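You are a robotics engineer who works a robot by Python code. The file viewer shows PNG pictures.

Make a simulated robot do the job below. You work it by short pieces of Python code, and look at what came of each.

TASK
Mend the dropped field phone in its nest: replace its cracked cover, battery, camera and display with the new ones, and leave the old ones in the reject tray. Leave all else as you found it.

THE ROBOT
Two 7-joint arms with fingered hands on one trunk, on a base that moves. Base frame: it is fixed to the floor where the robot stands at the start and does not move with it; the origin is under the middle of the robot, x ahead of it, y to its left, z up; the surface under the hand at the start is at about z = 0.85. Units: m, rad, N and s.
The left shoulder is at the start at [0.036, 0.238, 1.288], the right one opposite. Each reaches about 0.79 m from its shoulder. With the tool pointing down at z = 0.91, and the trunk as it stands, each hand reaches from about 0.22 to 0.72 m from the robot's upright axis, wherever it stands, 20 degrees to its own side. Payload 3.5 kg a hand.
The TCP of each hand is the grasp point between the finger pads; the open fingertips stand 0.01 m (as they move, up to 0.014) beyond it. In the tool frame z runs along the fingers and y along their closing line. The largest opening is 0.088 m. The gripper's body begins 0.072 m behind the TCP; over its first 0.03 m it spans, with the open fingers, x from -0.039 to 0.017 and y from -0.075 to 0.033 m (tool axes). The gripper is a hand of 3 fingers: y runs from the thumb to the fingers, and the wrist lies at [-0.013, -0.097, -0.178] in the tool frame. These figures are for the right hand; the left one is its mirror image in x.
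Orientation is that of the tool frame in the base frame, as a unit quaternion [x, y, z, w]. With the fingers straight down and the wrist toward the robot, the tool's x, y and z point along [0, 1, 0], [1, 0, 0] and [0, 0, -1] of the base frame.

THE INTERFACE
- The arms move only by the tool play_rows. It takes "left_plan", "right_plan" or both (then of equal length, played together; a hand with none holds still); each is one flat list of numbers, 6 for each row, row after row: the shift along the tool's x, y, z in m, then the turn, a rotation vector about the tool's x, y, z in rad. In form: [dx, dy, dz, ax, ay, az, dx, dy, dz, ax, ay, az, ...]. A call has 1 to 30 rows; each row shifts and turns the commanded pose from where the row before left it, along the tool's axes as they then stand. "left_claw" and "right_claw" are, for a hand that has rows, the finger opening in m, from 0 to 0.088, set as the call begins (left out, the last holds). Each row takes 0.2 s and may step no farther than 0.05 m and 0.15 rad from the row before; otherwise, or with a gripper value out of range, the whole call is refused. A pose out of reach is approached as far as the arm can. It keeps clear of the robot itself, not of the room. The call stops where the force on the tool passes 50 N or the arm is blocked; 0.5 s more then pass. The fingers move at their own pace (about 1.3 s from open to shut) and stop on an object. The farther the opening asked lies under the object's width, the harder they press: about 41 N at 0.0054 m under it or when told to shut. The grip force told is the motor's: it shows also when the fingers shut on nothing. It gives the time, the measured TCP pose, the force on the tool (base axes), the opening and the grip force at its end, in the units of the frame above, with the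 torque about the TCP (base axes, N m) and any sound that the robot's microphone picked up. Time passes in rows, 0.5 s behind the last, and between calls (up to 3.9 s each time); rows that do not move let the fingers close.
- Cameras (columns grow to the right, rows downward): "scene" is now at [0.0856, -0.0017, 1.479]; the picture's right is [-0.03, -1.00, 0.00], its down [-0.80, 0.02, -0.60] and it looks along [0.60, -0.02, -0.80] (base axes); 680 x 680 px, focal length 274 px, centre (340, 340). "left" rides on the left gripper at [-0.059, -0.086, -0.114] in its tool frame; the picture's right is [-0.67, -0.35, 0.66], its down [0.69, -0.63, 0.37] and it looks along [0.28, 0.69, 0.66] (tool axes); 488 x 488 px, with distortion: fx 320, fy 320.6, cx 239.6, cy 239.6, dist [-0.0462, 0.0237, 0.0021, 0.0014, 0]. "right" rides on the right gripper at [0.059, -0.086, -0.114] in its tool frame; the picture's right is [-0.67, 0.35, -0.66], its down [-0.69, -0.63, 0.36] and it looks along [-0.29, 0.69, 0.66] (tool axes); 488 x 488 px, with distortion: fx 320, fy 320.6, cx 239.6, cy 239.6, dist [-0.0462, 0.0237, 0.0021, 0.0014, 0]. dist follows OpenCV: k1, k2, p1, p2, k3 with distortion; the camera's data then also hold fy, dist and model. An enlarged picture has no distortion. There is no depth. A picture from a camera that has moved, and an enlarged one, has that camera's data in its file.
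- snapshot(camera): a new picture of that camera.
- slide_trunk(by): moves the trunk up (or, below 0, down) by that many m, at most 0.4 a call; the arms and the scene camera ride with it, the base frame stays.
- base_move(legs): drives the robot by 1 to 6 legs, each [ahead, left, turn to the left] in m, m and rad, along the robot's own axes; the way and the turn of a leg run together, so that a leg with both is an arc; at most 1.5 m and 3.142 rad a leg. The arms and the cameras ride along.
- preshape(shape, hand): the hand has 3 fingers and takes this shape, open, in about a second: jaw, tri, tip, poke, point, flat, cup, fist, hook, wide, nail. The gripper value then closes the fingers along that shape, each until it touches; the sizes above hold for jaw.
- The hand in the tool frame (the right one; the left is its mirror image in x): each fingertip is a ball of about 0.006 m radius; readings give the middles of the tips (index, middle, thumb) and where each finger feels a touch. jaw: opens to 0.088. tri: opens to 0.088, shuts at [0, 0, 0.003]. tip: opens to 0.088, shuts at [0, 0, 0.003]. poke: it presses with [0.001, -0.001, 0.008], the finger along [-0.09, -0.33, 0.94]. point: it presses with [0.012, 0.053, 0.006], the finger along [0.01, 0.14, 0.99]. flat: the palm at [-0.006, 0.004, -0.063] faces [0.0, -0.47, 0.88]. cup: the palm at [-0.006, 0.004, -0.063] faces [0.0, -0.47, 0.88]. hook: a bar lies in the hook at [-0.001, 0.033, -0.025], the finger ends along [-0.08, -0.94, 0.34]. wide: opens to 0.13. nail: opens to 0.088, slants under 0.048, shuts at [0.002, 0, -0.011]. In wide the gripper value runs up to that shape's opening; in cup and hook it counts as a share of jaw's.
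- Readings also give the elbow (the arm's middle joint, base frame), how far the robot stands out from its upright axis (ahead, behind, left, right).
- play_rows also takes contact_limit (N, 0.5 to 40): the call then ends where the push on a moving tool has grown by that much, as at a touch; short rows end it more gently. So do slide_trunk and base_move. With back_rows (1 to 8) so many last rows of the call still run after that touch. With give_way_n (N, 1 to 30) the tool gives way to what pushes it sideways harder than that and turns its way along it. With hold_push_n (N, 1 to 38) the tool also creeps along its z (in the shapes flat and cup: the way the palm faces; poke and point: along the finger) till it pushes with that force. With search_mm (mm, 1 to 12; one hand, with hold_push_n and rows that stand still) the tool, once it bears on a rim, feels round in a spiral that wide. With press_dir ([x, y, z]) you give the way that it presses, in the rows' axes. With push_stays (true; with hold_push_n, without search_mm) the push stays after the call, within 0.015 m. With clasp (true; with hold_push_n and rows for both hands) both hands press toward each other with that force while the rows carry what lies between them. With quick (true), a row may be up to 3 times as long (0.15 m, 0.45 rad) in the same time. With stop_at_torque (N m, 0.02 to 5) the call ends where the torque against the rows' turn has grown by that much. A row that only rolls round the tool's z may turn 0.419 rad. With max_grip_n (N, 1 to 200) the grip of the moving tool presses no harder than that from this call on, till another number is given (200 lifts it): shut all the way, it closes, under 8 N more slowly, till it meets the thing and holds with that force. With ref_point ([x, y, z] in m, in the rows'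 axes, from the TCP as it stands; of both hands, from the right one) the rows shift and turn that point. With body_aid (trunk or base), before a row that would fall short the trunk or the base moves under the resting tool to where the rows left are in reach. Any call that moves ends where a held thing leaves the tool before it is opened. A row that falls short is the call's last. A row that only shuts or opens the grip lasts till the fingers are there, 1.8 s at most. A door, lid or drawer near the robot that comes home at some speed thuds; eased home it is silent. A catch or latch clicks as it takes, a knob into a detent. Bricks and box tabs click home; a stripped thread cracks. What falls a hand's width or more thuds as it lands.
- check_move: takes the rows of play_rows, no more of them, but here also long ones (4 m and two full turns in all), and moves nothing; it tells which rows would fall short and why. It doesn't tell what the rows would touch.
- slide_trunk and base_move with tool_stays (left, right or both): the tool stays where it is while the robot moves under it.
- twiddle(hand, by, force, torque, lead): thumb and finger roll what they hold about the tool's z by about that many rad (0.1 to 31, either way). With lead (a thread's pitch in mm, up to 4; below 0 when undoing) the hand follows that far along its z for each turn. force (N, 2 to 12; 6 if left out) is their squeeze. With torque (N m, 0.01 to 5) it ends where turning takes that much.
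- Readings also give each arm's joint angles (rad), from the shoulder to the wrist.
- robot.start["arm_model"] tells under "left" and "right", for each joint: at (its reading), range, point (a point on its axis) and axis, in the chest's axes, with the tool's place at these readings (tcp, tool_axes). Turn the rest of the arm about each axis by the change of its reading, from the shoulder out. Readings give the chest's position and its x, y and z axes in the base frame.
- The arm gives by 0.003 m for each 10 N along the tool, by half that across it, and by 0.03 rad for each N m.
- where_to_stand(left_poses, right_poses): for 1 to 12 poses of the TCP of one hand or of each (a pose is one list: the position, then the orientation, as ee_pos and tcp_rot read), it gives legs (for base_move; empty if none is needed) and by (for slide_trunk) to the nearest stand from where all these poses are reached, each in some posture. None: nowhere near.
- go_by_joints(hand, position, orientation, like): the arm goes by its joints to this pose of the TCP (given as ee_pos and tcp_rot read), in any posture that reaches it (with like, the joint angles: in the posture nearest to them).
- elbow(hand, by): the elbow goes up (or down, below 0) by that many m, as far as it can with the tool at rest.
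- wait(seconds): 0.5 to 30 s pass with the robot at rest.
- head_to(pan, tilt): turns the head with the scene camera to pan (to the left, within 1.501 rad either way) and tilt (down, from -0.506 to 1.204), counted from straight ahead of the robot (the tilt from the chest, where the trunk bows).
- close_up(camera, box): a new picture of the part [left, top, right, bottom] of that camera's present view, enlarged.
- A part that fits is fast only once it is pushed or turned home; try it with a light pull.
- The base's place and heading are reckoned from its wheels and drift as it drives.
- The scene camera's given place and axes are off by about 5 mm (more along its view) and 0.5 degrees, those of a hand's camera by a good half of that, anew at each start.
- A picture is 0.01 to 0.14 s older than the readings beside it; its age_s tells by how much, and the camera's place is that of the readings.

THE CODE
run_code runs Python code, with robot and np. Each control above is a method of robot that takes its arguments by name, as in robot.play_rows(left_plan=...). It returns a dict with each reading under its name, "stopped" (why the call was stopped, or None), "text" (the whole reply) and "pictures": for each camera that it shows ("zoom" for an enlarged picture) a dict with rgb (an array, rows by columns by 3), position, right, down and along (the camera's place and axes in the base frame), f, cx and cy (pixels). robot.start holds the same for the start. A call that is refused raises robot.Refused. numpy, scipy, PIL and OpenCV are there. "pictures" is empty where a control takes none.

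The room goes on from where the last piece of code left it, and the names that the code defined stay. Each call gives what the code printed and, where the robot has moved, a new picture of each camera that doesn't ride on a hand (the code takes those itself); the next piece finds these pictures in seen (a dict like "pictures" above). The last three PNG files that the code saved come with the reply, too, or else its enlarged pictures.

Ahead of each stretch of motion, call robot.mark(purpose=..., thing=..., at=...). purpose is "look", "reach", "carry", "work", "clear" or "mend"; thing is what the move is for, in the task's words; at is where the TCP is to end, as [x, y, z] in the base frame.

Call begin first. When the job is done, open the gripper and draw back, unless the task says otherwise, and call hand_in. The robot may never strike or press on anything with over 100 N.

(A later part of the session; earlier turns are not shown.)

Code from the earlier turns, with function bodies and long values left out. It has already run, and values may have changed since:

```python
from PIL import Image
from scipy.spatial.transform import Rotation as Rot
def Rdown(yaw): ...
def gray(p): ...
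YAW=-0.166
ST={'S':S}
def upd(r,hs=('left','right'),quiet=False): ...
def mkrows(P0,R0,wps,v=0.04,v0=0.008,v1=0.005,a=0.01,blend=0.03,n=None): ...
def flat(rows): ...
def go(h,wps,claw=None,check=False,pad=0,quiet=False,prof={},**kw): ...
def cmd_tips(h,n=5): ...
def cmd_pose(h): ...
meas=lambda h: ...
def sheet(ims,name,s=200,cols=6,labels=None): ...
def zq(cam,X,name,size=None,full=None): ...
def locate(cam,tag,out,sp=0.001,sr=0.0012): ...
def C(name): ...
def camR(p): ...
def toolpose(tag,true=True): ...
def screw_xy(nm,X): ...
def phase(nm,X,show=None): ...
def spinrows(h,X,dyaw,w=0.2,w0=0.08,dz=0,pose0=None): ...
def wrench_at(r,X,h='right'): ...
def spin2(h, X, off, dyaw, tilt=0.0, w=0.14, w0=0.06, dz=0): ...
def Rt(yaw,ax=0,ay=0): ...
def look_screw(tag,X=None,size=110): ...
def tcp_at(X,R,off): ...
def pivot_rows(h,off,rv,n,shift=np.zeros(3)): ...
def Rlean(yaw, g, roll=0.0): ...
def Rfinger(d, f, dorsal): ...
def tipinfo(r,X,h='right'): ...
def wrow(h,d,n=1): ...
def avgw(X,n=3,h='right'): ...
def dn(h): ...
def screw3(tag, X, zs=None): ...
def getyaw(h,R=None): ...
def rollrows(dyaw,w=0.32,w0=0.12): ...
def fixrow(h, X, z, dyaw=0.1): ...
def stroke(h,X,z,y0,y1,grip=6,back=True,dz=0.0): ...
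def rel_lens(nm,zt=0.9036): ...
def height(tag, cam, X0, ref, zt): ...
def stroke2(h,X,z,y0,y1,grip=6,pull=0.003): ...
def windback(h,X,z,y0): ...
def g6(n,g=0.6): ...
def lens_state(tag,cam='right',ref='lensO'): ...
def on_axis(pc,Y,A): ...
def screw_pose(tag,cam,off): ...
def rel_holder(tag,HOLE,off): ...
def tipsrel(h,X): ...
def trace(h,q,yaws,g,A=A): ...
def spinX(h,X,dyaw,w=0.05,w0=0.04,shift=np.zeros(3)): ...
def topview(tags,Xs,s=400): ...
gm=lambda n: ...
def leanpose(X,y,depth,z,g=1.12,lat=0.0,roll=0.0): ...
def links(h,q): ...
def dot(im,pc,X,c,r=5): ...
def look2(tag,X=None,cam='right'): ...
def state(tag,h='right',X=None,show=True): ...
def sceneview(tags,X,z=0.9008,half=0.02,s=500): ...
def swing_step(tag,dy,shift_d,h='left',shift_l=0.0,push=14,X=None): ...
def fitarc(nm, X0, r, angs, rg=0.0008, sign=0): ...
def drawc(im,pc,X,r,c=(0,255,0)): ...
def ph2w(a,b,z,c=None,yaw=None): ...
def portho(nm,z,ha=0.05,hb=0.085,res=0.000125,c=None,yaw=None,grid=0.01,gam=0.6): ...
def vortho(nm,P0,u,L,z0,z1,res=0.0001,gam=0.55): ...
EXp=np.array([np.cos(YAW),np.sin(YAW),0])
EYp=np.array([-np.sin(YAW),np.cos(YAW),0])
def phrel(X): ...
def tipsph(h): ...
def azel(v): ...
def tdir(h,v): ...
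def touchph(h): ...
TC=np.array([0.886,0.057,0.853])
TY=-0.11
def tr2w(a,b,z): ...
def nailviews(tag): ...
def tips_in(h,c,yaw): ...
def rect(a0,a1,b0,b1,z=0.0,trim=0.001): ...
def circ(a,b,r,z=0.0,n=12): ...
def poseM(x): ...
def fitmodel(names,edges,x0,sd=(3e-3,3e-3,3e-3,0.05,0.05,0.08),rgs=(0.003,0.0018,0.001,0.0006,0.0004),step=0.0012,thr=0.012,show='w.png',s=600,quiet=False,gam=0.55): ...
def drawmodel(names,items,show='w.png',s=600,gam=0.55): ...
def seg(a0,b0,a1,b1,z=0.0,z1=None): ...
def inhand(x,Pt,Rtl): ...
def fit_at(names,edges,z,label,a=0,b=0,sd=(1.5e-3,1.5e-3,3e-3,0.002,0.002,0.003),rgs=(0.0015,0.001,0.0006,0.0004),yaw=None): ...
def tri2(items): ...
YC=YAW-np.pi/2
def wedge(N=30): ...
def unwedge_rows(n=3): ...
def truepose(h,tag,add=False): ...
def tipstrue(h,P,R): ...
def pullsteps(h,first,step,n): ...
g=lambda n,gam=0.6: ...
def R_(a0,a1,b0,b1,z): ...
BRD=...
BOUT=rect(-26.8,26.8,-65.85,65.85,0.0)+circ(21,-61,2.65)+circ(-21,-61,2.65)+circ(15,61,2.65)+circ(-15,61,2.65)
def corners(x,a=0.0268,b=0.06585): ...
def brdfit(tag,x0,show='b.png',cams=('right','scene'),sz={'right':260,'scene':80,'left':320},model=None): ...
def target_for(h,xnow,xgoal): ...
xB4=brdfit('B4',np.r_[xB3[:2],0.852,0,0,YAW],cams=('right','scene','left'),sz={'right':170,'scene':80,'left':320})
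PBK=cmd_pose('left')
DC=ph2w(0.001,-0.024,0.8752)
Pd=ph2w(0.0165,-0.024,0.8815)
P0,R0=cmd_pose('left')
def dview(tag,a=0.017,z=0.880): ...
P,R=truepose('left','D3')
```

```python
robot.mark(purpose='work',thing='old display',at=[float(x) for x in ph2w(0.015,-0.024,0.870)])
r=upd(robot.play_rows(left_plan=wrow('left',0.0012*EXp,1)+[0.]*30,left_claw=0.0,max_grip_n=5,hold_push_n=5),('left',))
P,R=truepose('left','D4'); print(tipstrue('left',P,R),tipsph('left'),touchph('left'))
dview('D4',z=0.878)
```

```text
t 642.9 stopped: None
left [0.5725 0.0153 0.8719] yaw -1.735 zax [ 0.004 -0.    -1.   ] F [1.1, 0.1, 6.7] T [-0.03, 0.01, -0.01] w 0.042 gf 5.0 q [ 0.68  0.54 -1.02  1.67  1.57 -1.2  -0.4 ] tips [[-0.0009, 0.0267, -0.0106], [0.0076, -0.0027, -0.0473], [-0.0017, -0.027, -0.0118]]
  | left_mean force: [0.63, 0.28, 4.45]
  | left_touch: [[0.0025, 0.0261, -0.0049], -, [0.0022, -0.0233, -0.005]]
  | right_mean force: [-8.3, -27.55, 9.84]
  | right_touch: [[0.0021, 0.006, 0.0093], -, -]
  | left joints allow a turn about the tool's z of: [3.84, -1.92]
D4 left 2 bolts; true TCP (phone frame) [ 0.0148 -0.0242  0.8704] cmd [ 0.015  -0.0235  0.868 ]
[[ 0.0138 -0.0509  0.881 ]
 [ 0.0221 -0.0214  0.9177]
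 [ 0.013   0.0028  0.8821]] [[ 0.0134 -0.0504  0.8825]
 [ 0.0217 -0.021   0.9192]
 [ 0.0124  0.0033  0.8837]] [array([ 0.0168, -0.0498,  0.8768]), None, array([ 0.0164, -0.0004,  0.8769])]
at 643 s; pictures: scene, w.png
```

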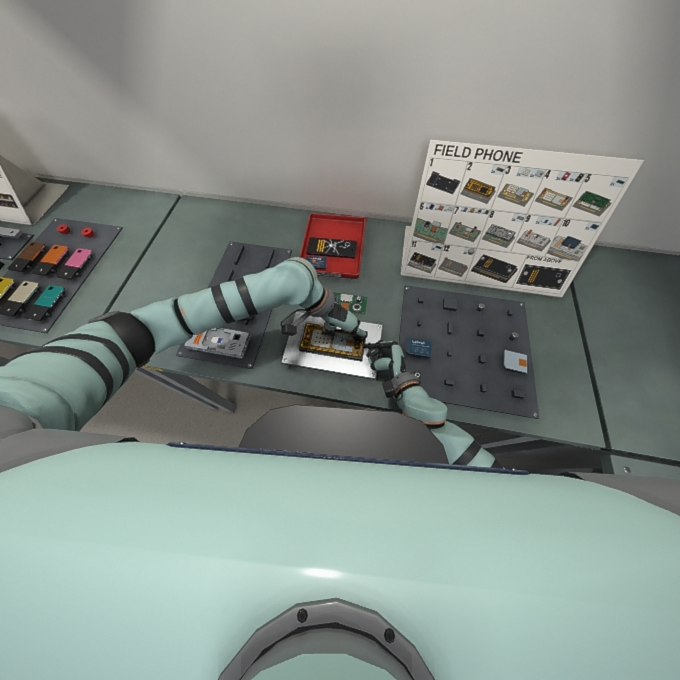

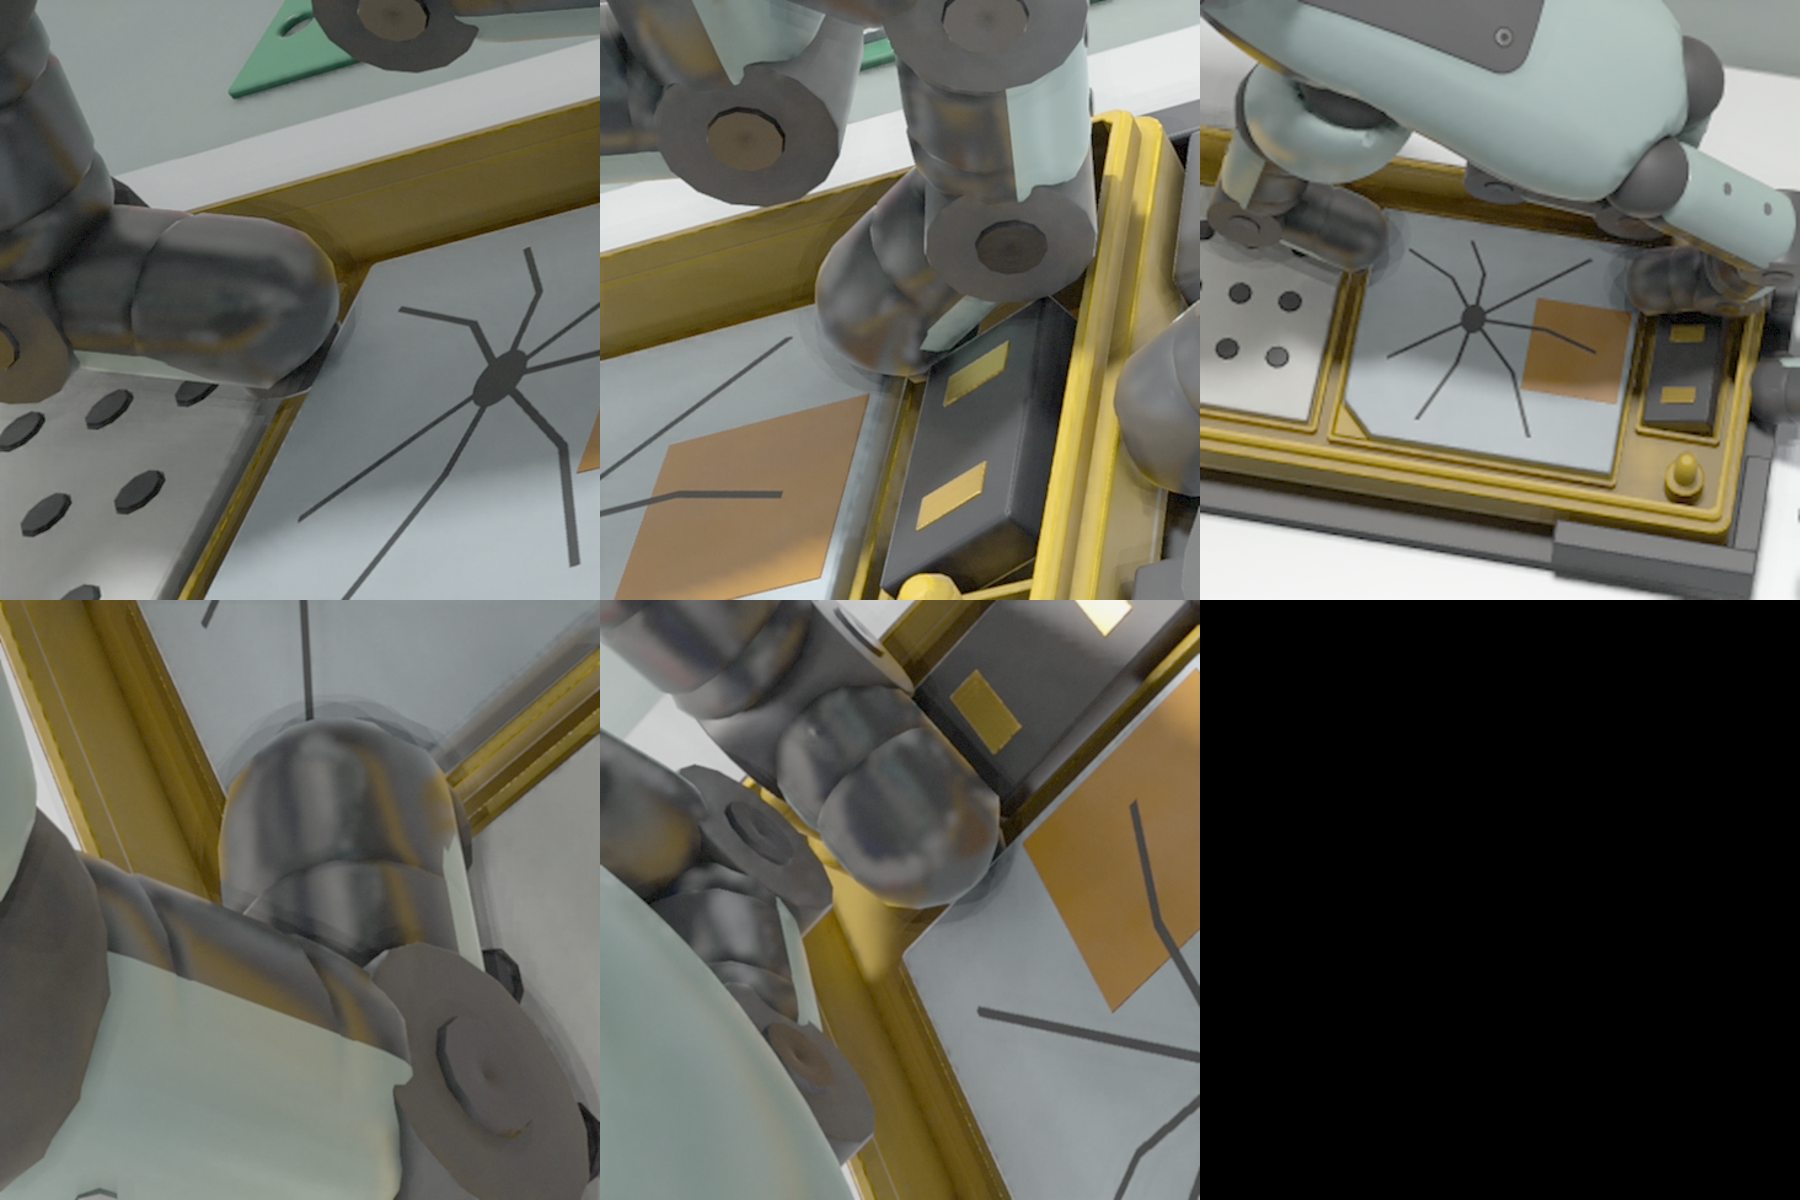

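```python
robot.mark(purpose='work',thing='old display',at=[float(x) for x in ph2w(0.015,-0.024,0.880)])
r=upd(robot.play_rows(left_plan=wrow('left',[0,0,0.012],2)),('left',))
print(tipsph('left'),touchph('left'))
dview('D5',z=0.882)
```

```text
t 643.8 stopped: None
left [0.5729 0.0162 0.88  ] yaw -1.735 zax [ 0.002  0.002 -1.   ] F [-0.2, 0.1, -0.5] T [0.01, -0.01, 0.01] w 0.0421 gf 5.3 q [ 0.69  0.56 -1.01  1.7   1.58 -1.21 -0.36] tips [[-0.0009, 0.027, -0.0106], [0.0071, -0.0029, -0.0484], [-0.0017, -0.027, -0.0118]]
  | left_touch: [[0.003, 0.024, -0.0047], -, [0.0022, -0.0226, -0.0046]]
  | right_touch: [[0.0011, 0.006, 0.0096], -, -]
  | left joints allow a turn about the tool's z of: [3.84, -2.094]
[[ 0.0136 -0.0498  0.8905]
 [ 0.0215 -0.02    0.9284]
 [ 0.0127  0.0042  0.8919]] [array([ 0.0175, -0.0468,  0.8847]), None, array([ 0.0166, -0.0002,  0.8847])]
at 644 s; pictures: scene, w.png
```

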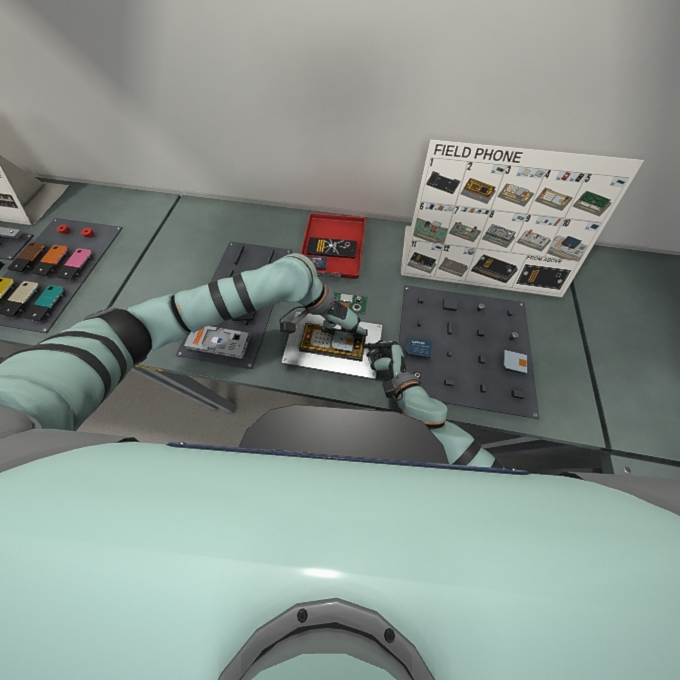

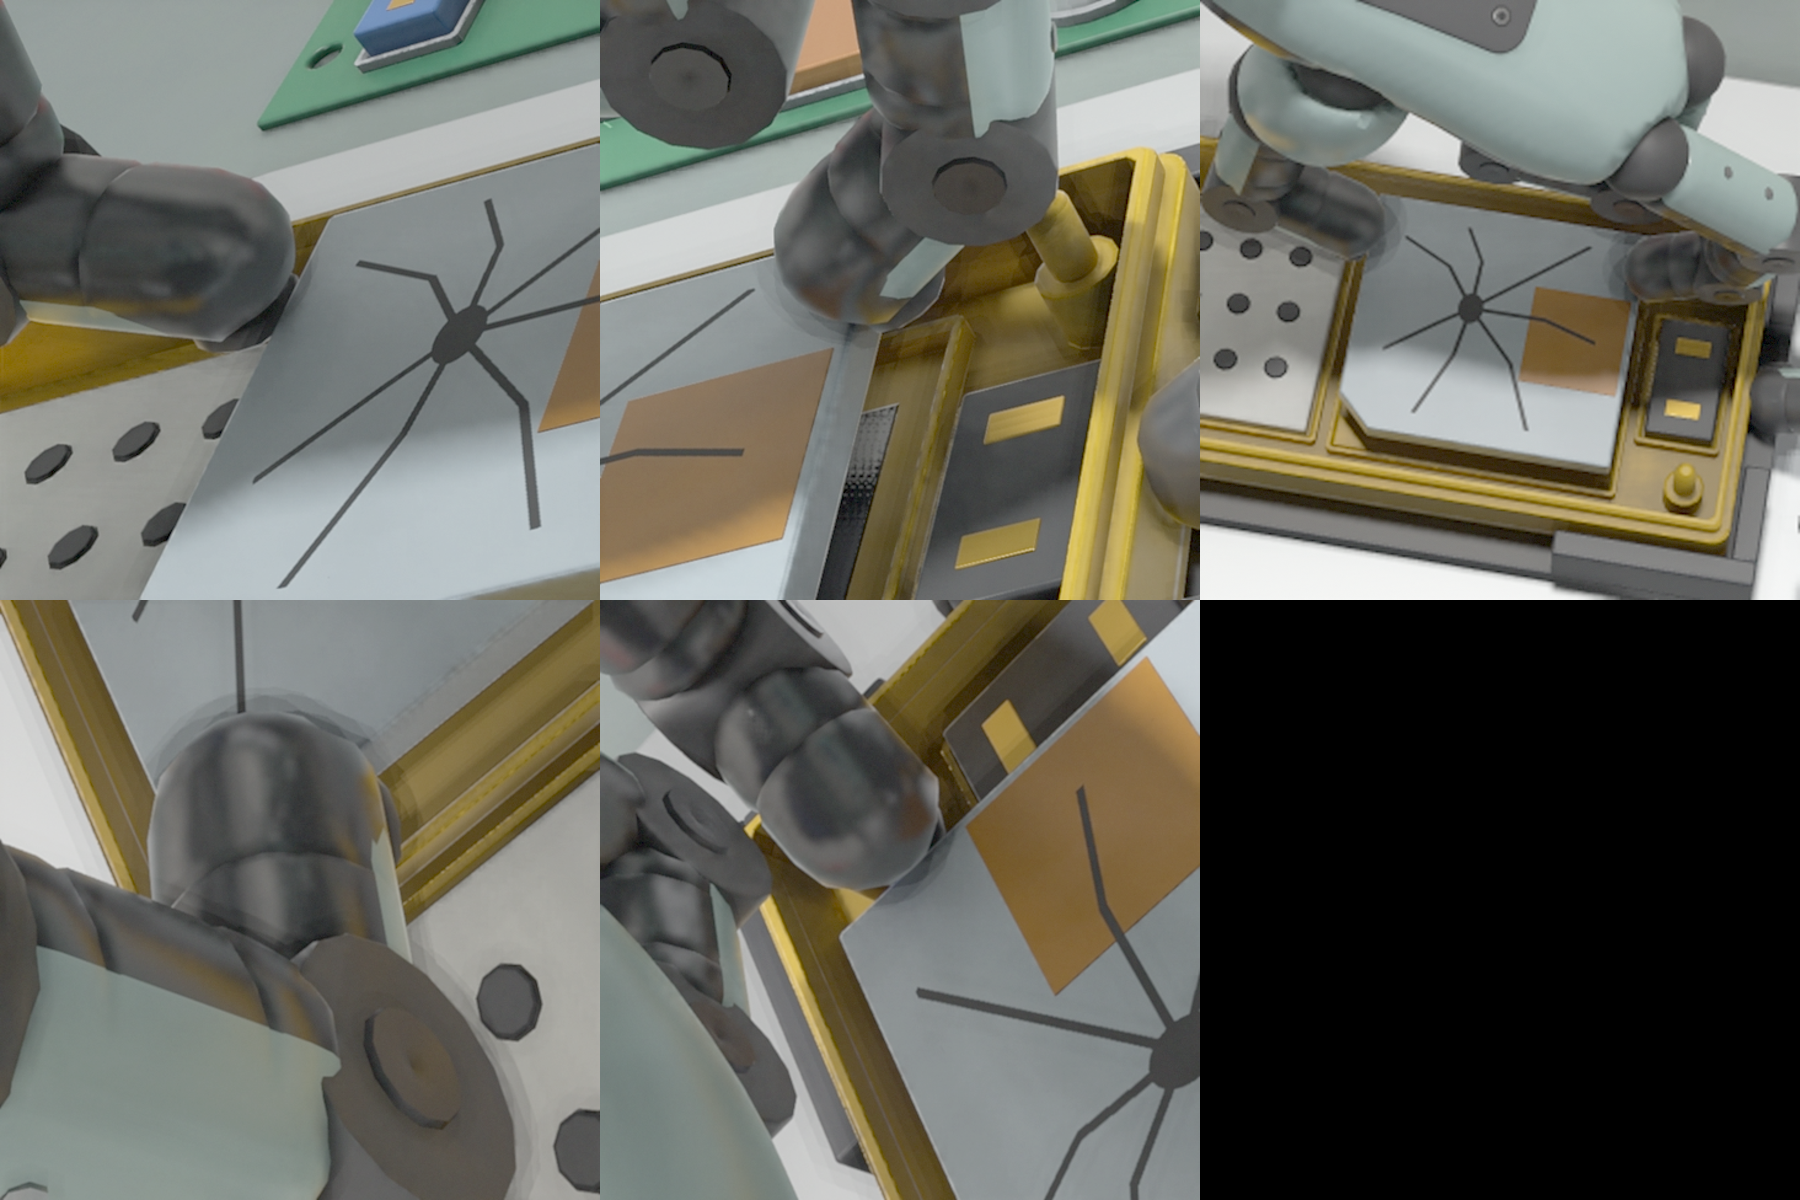

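```python
DSP=seg(22,-23,22,23)+seg(21,-24,-21,-24)+seg(21,24,-15,24)+seg(-22,-23,-22,17)+seg(-21.3,18.7,-16.7,23.3)+rect(-9,9,-22.8,-5.8,0.0001,trim=0.0005)
xD0=fitmodel(['D0r','D0a'],DSP,[*DC,0,0,YAW],show=None); print(phrel(xD0[:3]))
zq('right',ph2w(0,-0.025,0.884),'D5a',size=170)
P,R=truepose('left','D5')
xD1=fitmodel(['D5s','D5a'],DSP,[*ph2w(0.001,-0.024,0.884),0,0,YAW],show='b.png'); print(phrel(xD1[:3]), 'in hand',inhand(xD1,P,R)[0].round(4))
zq('scene',tr2w(-0.02,0,0.855),'T0',size=100)
print(TC,TY)
Image.fromarray(np.hstack([portho('T0',0.8545,ha=0.13,hb=0.11,res=0.00025,c=TC,yaw=TY,grid=0.02),portho('s0',0.8545,ha=0.13,hb=0.11,res=0.00025,c=TC,yaw=TY,grid=0.02)])).save('a.png')
```

```text
fit [0.5595 0.0172 0.8752] tilt [0.008 0.006] yaw -0.1650 sd [0.08 0.05 0.09] [0.003 0.004 0.003] inl 387/389/390
[ 0.0011 -0.024   0.8752]
D5 left 2 bolts; true TCP (phone frame) [ 0.0144 -0.0234  0.8802] cmd [ 0.0151 -0.0235  0.88  ]
fit [0.5588 0.0173 0.8846] tilt [-0.012 -0.043] yaw -0.1757 sd [0.08 0.06 0.1 ] [0.004 0.004 0.004] inl 275/321/390
[ 0.0004 -0.024   0.8846] in hand [-0.0139  0.0006 -0.0045]
[0.886 0.057 0.853] -0.11
at 644 s; pictures: scene, b.png, a.png
```

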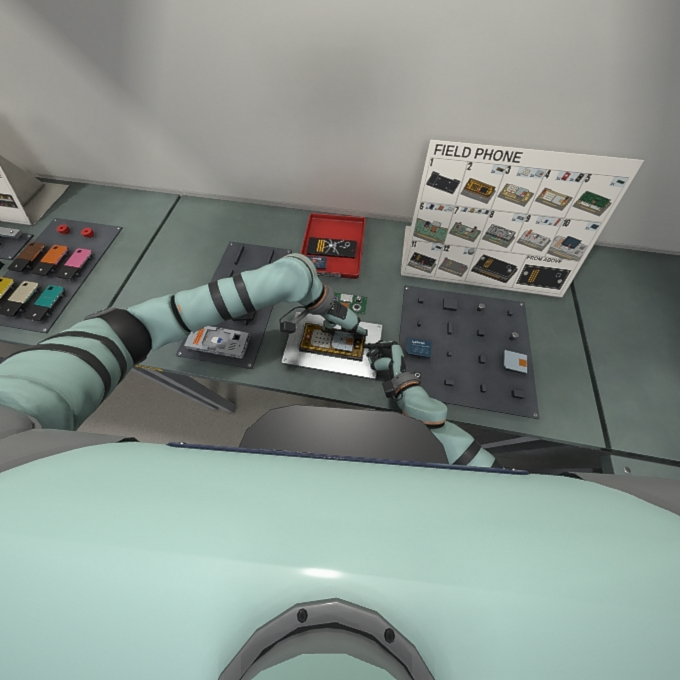

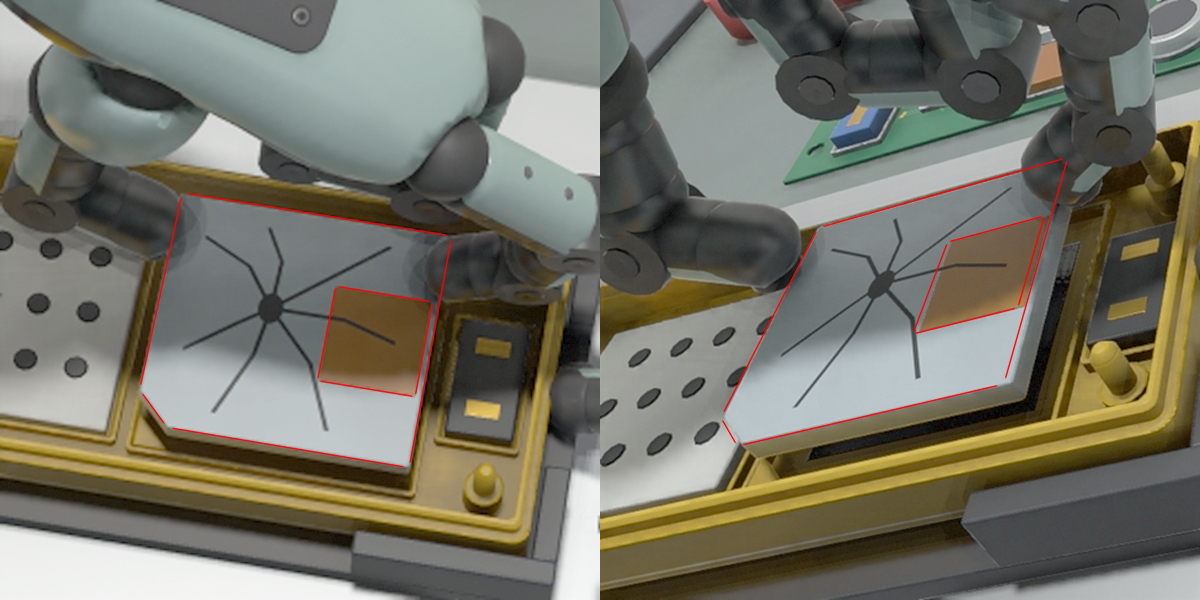

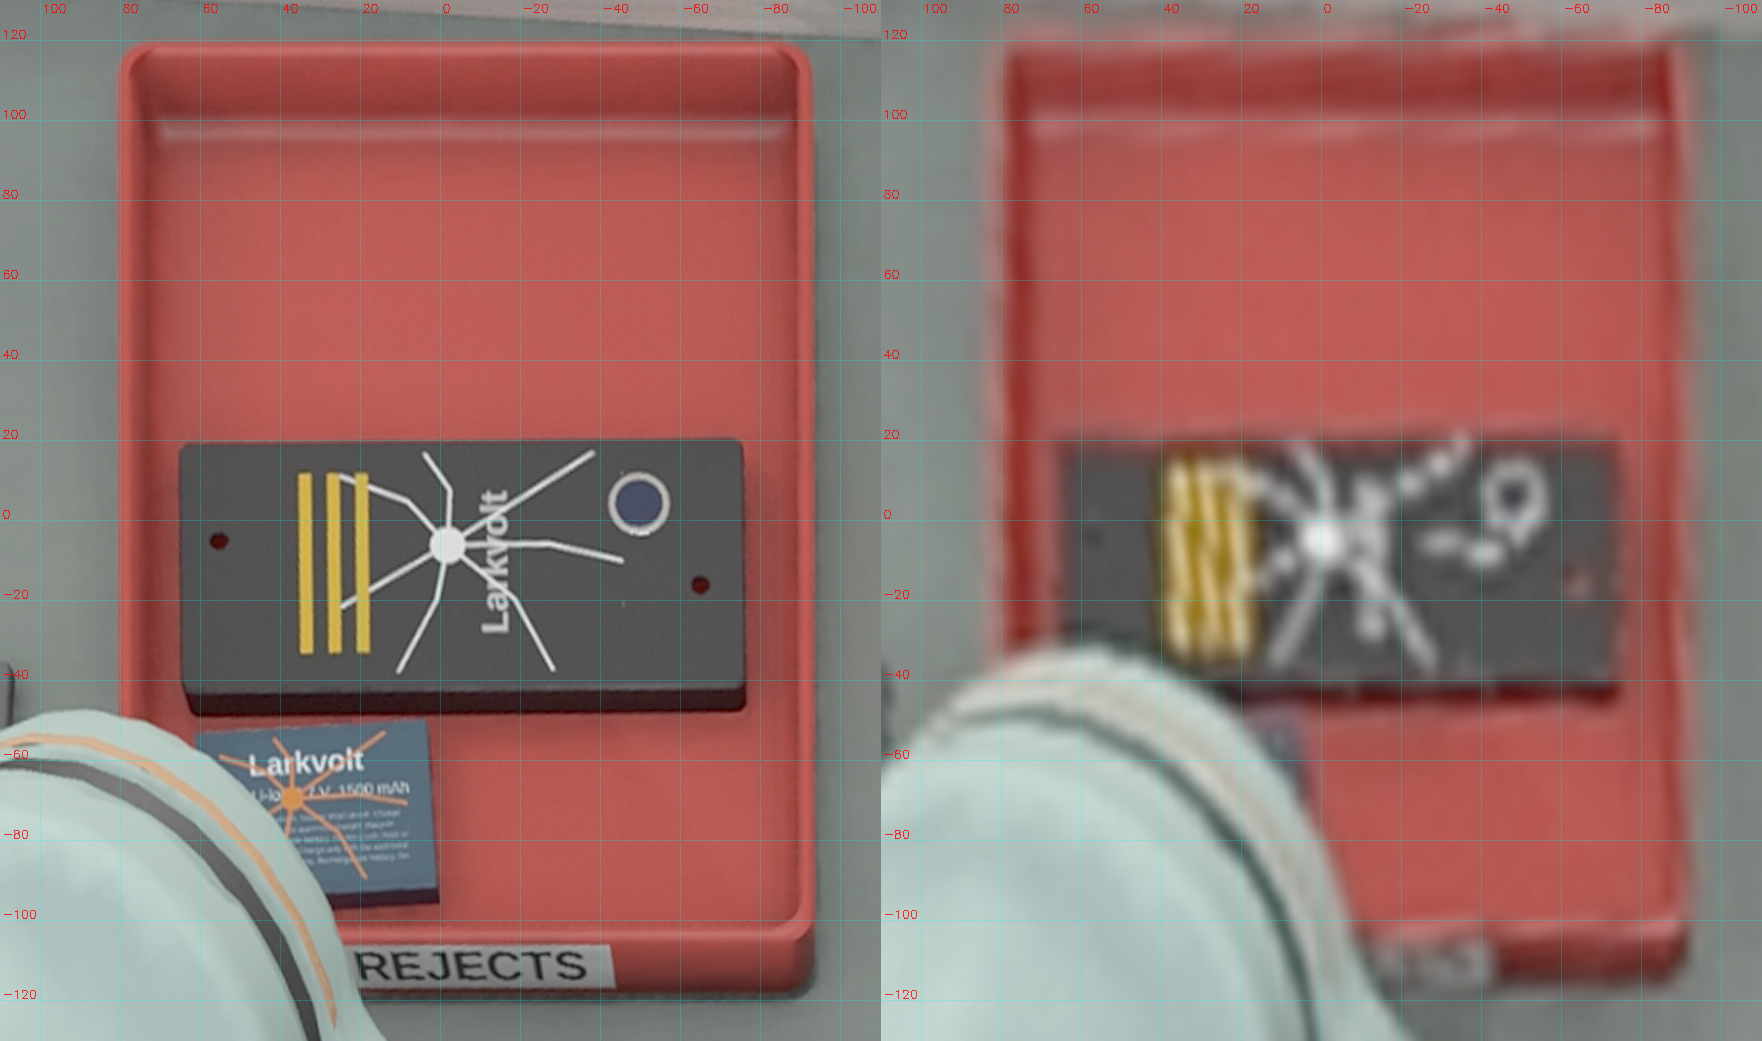

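```python
P0,R0=cmd_pose('left')
Rg=Rt(TY,0.1,0); Pg=tr2w(-0.081,-0.041,0.8597); print(Rg[:,1])
P1=P0+[0,0,0.010]
rows=np.vstack([np.array(wrow('left',[0,0,0.010],1)).reshape(-1,6),mkrows(P1,R0,[(np.r_[Pg[:2],0.888],Rg),(Pg,Rg)],v=0.062,v0=0.014,v1=0.007,a=0.02,blend=0.02)])
print(len(rows),np.linalg.norm(rows[:,3:],axis=1).round(2),np.linalg.norm(rows[:,:3],axis=1).round(3))
print(robot.check_move(left_plan=flat(rows))['text'])
X=P0.copy();Rr=R0.copy()
for r_ in rows: X=X+Rr@r_[:3]; Rr=Rr@Rot.from_rotvec(r_[3:]).as_matrix(); print(X.round(4))
```

```text
[ 0.989  -0.1092 -0.0998]
13 [0.   0.04 0.1  0.16 0.19 0.19 0.19 0.19 0.19 0.19 0.15 0.06 0.  ] [0.01  0.006 0.014 0.023 0.026 0.026 0.026 0.026 0.026 0.026 0.021 0.016 0.015]
every row is in reach
left fingertips at the last pose, as now bent (base frame): [[0.828, 0.021, 0.867], [0.804, 0.032, 0.907], [0.775, 0.027, 0.873]]
[0.5734 0.0154 0.89  ]
[0.5793 0.0157 0.8899]
[0.5935 0.0163 0.8898]
[0.616  0.0172 0.8896]
[0.6419 0.0183 0.8894]
[0.6678 0.0194 0.8892]
[0.6937 0.0206 0.8889]
[0.7196 0.0217 0.8887]
[0.7454 0.0228 0.8885]
[0.7713 0.0239 0.8883]
[0.7921 0.0248 0.8881]
[0.801  0.0251 0.8751]
[0.801  0.0251 0.8597]
at 644 s; pictures: scene
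```

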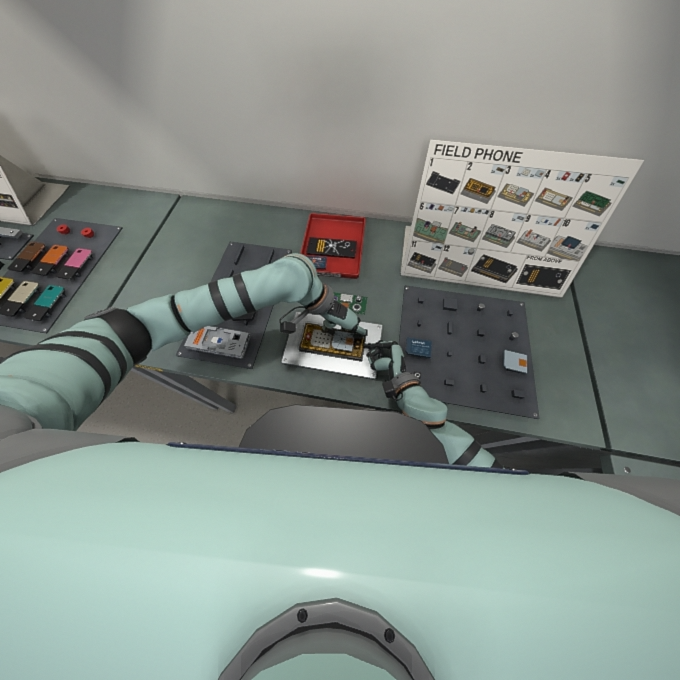

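```python
robot.mark(purpose='carry',thing='old display, to the reject tray',at=[float(x) for x in Pg])
last=rows[-1].copy(); rows=np.vstack([rows[:-1],last*0.7,last*0.3])
r=upd(robot.play_rows(left_plan=flat(rows),quick=True),('left',))
zq('scene',tr2w(-0.07,-0.03,0.86),'T1',size=60); zq('right',tr2w(-0.08,-0.04,0.86),'T1r',size=110); zq('left',tr2w(-0.08,-0.05,0.86),'T1l',size=240)
sheet([g('T1'),g('T1r'),g('T1l')],'a.png',s=600,cols=3)
```

```text
t 646.0 stopped: stopped in row 9 (left hand): the held thing left the tool; the commanded pose is now the measured one
left [0.6955 0.0228 0.8871] yaw -0.875 zax [-0.053  0.023 -0.998] F [0.3, -0.9, 0.5] T [0.0, 0.02, -0.01] w 0.0275 gf 0.0 q [ 0.75  0.46 -0.9   1.5   1.1  -1.17  0.48] tips [[-0.0022, 0.0184, -0.0108], [0.0071, -0.0025, -0.0395], [-0.0004, -0.0205, -0.0108]]
  | right_touch: [[0.0022, 0.0077, 0.0093], -, -]
  | left joints allow a turn about the tool's z of: [1.396, -1.745]
  | stopped in row 9 (left hand): the held thing left the tool; the commanded pose is now the measured one
at 647 s; pictures: scene, a.png
```

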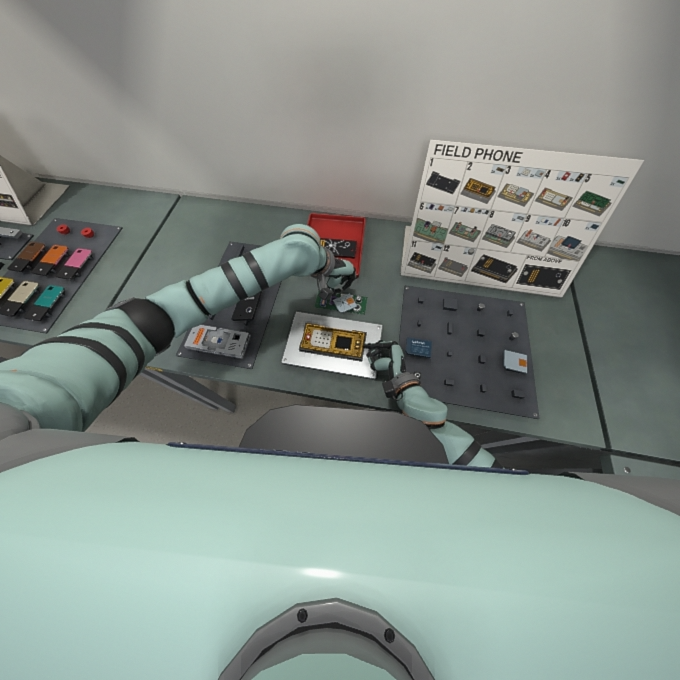

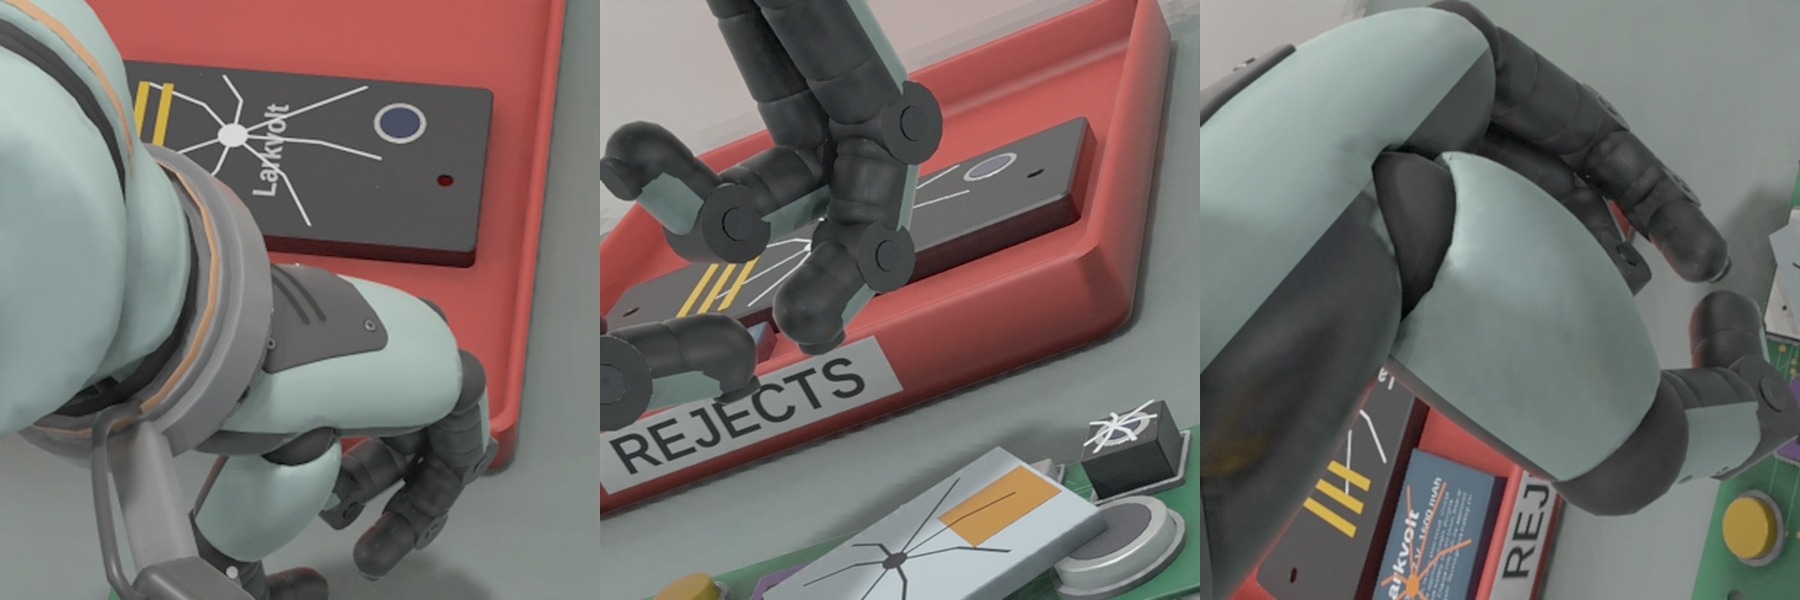

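```python
Xb=ph2w(0.122,-0.005,0.856)
zq('scene',Xb,'E0s',size=62); zq('right',Xb,'E0r',size=165); zq('right',ph2w(0.115,-0.02,0.858),'E0r2',size=90); zq('left',Xb,'E0l',size=300)
sheet([g('E0s'),g('E0r'),g('E0r2'),g('E0l')],'a.png',s=800,cols=2)
```

```text
at 647 s; pictures: a.png
```

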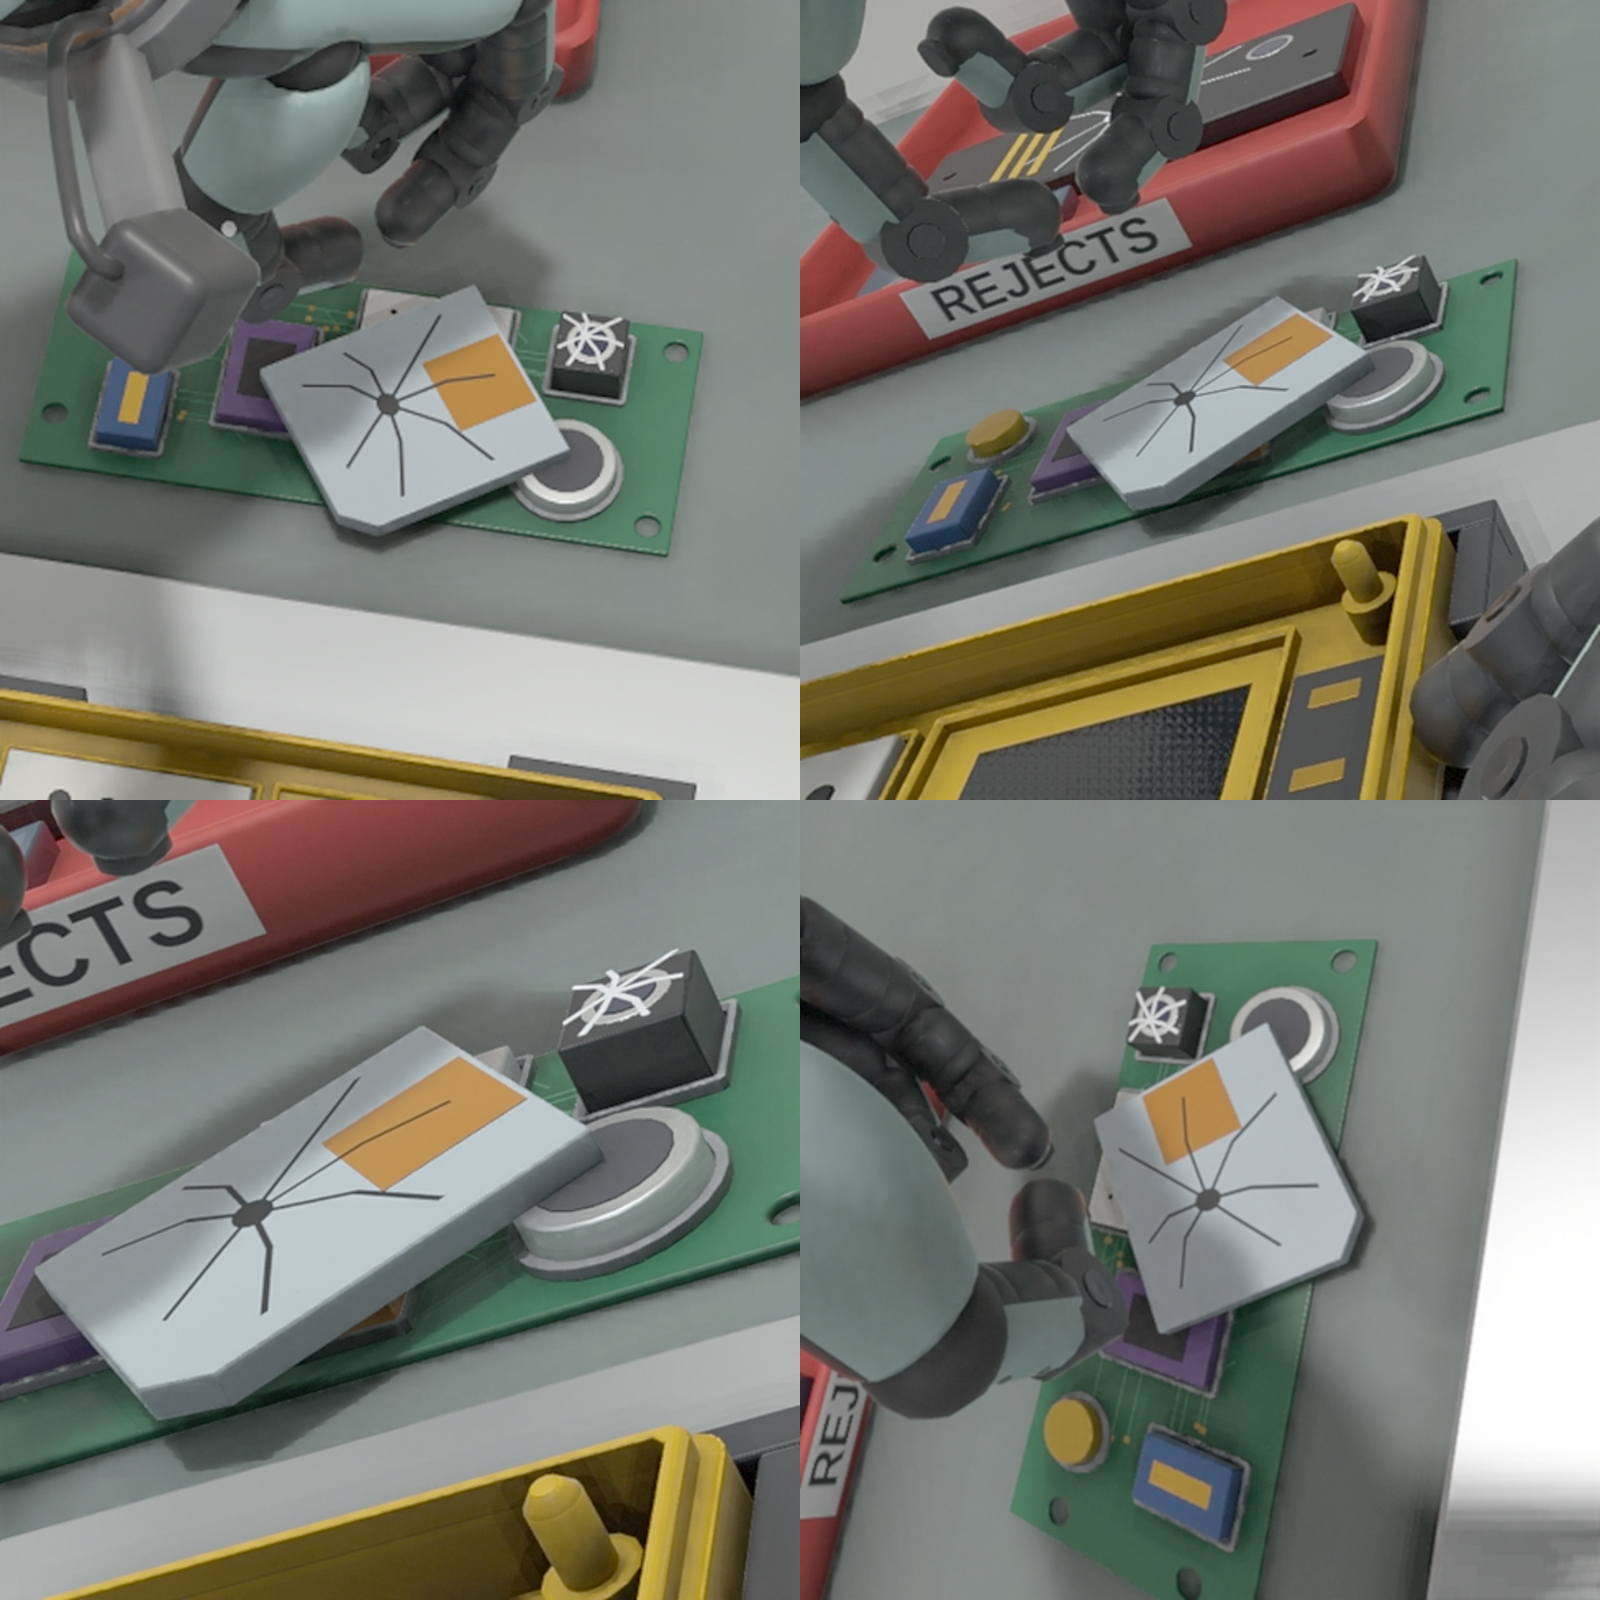

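```python
X,res=tri2([('E0s',(389,404),800),('E0r',(385,398),800),('E0l',(409,399),800)]); print(phrel(X),res)
yw=YAW+0.62; c0=X-Rot.from_euler('z',yw).as_matrix()@np.array([0.0031,0.0044,0])
xD2=fitmodel(['E0s','E0r2','E0l'],DSP,[*c0,0,0,yw],show=None,rgs=(0.005,0.003,0.002,0.001),sd=(3e-3,3e-3,3e-3,0.05,0.05,0.15))
xD2=fitmodel(['E0s','E0r2','E0l'],DSP,xD2,show=None); print(phrel(xD2[:3]))
BVIS=R_(-16.9,-4.9,42.8,46.8,0.004)+BOUT
xB5=fitmodel(['E0s','E0r','E0l'],BVIS,xB4,show=None); print(phrel(xB5[:3]))
drawmodel(['E0s','E0r','E0l'],[(DSP,xD2,(255,0,0)),(BRD+BOUT,xB5,(0,0,255))],'b.png',660)
for n,v in [('near',(-0.0255,0,0)),('far',(0.0255,0,0)),('left',(0,0.0275,0)),('right',(0,-0.0275,0))]:
    W=xD2[:3]+poseM(xD2)@np.array(v); print(n,'board frame',(poseM(xB5).T@(W-xB5[:3])*1000).round(1))
P0,R0=cmd_pose('left')
for yw in [xD2[5],xD2[5]-np.pi/2]:
    go('left',[(xD2[:3]+[0,0,0.02],Rdown(yw)),(xD2[:3]-[0,0,0.007],Rdown(yw))],check=True)
```

```text
[ 0.1173 -0.0043  0.8607] [0.8, 0.2, 0.7]
fit [0.6765 0.0125 0.8601] tilt [-0.015  0.016] yaw 0.4462 sd [0.13 0.11 0.11] [0.006 0.004 0.007] inl 368/565/585
fit [0.6764 0.0126 0.8601] tilt [-0.015  0.016] yaw 0.4445 sd [0.08 0.05 0.06] [0.003 0.002 0.004] inl 355/517/585
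[ 0.1172 -0.0093  0.8601]
fit [0.6853 0.0233 0.8515] tilt [-0.     0.003] yaw -0.1633 sd [0.05 0.05 0.06] [0.001 0.001 0.001] inl 553/815/1104
[0.1242 0.0028 0.8515]
near board frame [-28.  -26.6   8.9]
far board frame [13.8  2.5  8.2]
left board frame [-22.8  10.5   8.1]
right board frame [  8.6 -34.6   9. ]
16 every row is in reach
left fingertips at the last pose, as now bent (base frame): [[0.682, 0.012, 0.863], [0.671, 0.018, 0.892], [0.666, 0.006, 0.864]]
7 every row is in reach
left fingertips at the last pose, as now bent (base frame): [[0.676, 0.007, 0.863], [0.681, 0.018, 0.892], [0.669, 0.022, 0.864]]
at 647 s; pictures: scene, b.png
```

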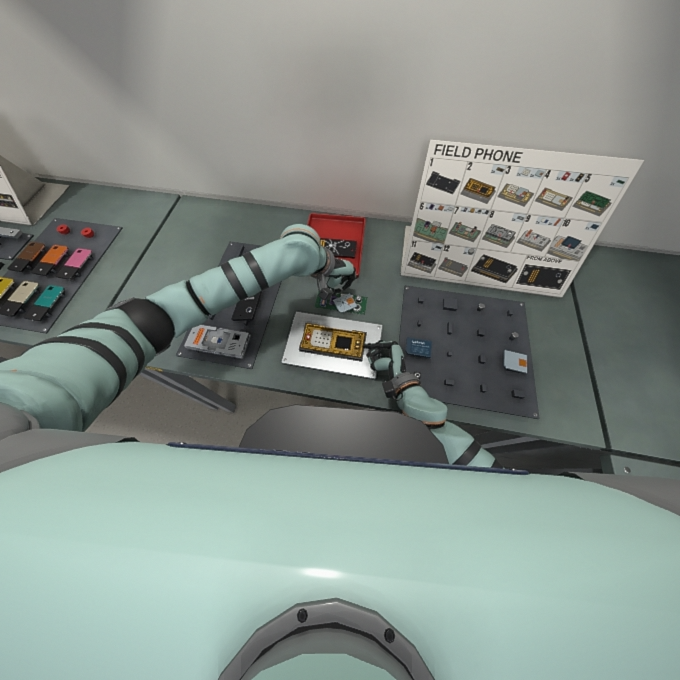

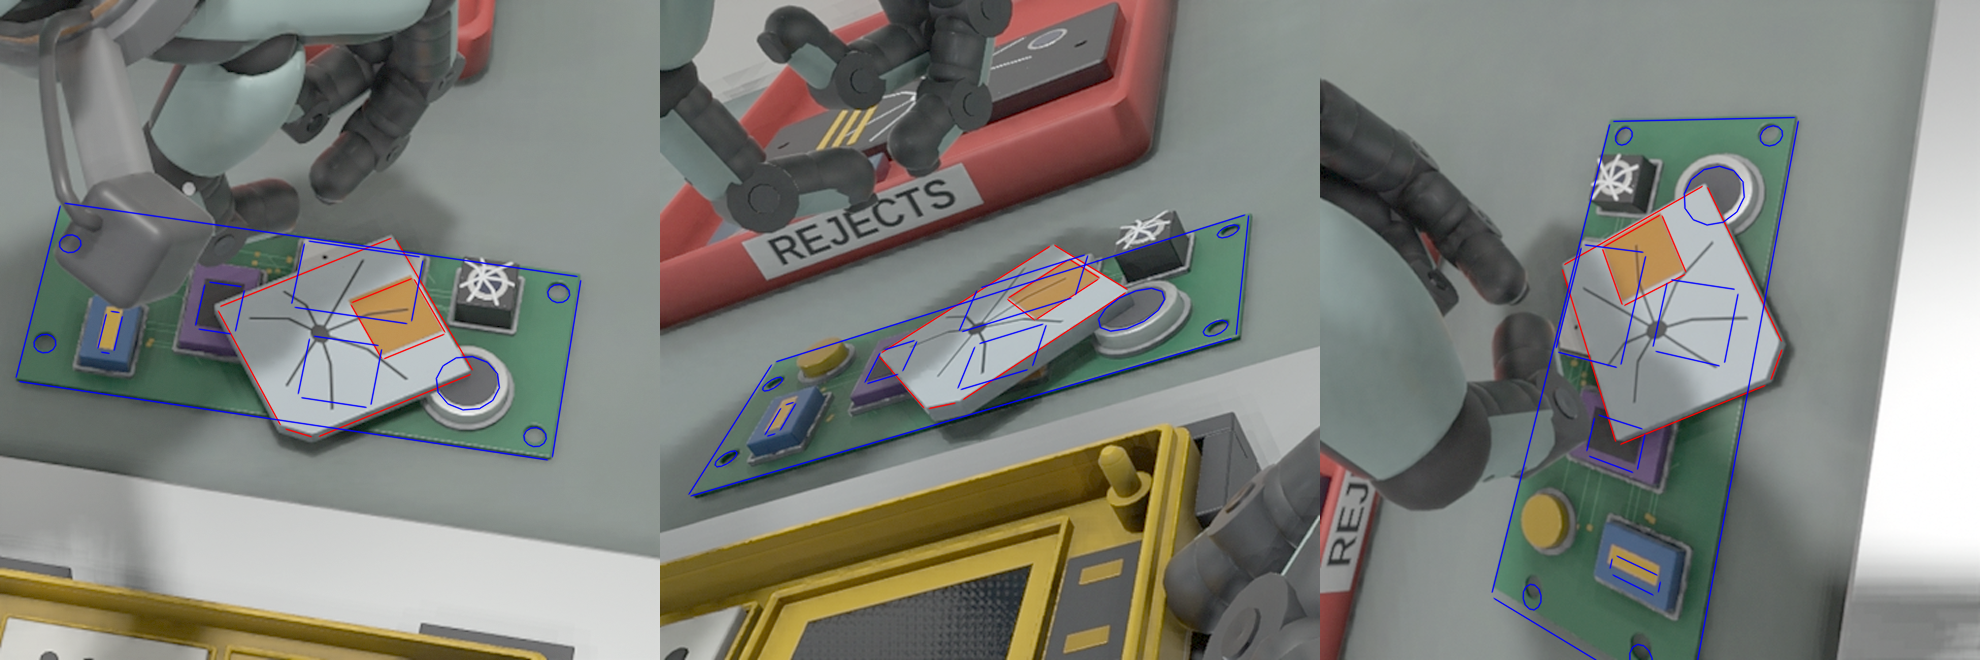

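```python
P,R=toolpose('D5')
X,res=tri2([('D5s',(41,209),600),('D5a',(18,262),600)]); print('thumb joint in tool',(R.T@(X-P)).round(4),res)
X,res=tri2([('D5s',(527,298),600),('D5a',(515,137),600)]); print('index joint in tool',(R.T@(X-P)).round(4),res)
X,res=tri2([('E0s',(270,295),800),('E0r',(126,242),800),('E0l',(298,487),800)]); P,R=meas('left'); print('thumb joint (closed)',(R.T@(X-P)).round(4),res, ST['S']['left_fingertips'])
print(ST['S']['left_grip_width'])
```

```text
thumb joint in tool [-0.0059 -0.0448 -0.0186] [0.1, 0.1]
index joint in tool [-0.0065  0.0402 -0.0159] [0.7, 0.7]
thumb joint (closed) [-0.0087 -0.0297 -0.0178] [1.2, 0.2, 1.2] [[-0.0022, 0.0184, -0.0108], [0.0071, -0.0025, -0.0395], [-0.0004, -0.0205, -0.0108]]
0.0275
at 647 s; pictures: none, as the robot has not moved
```

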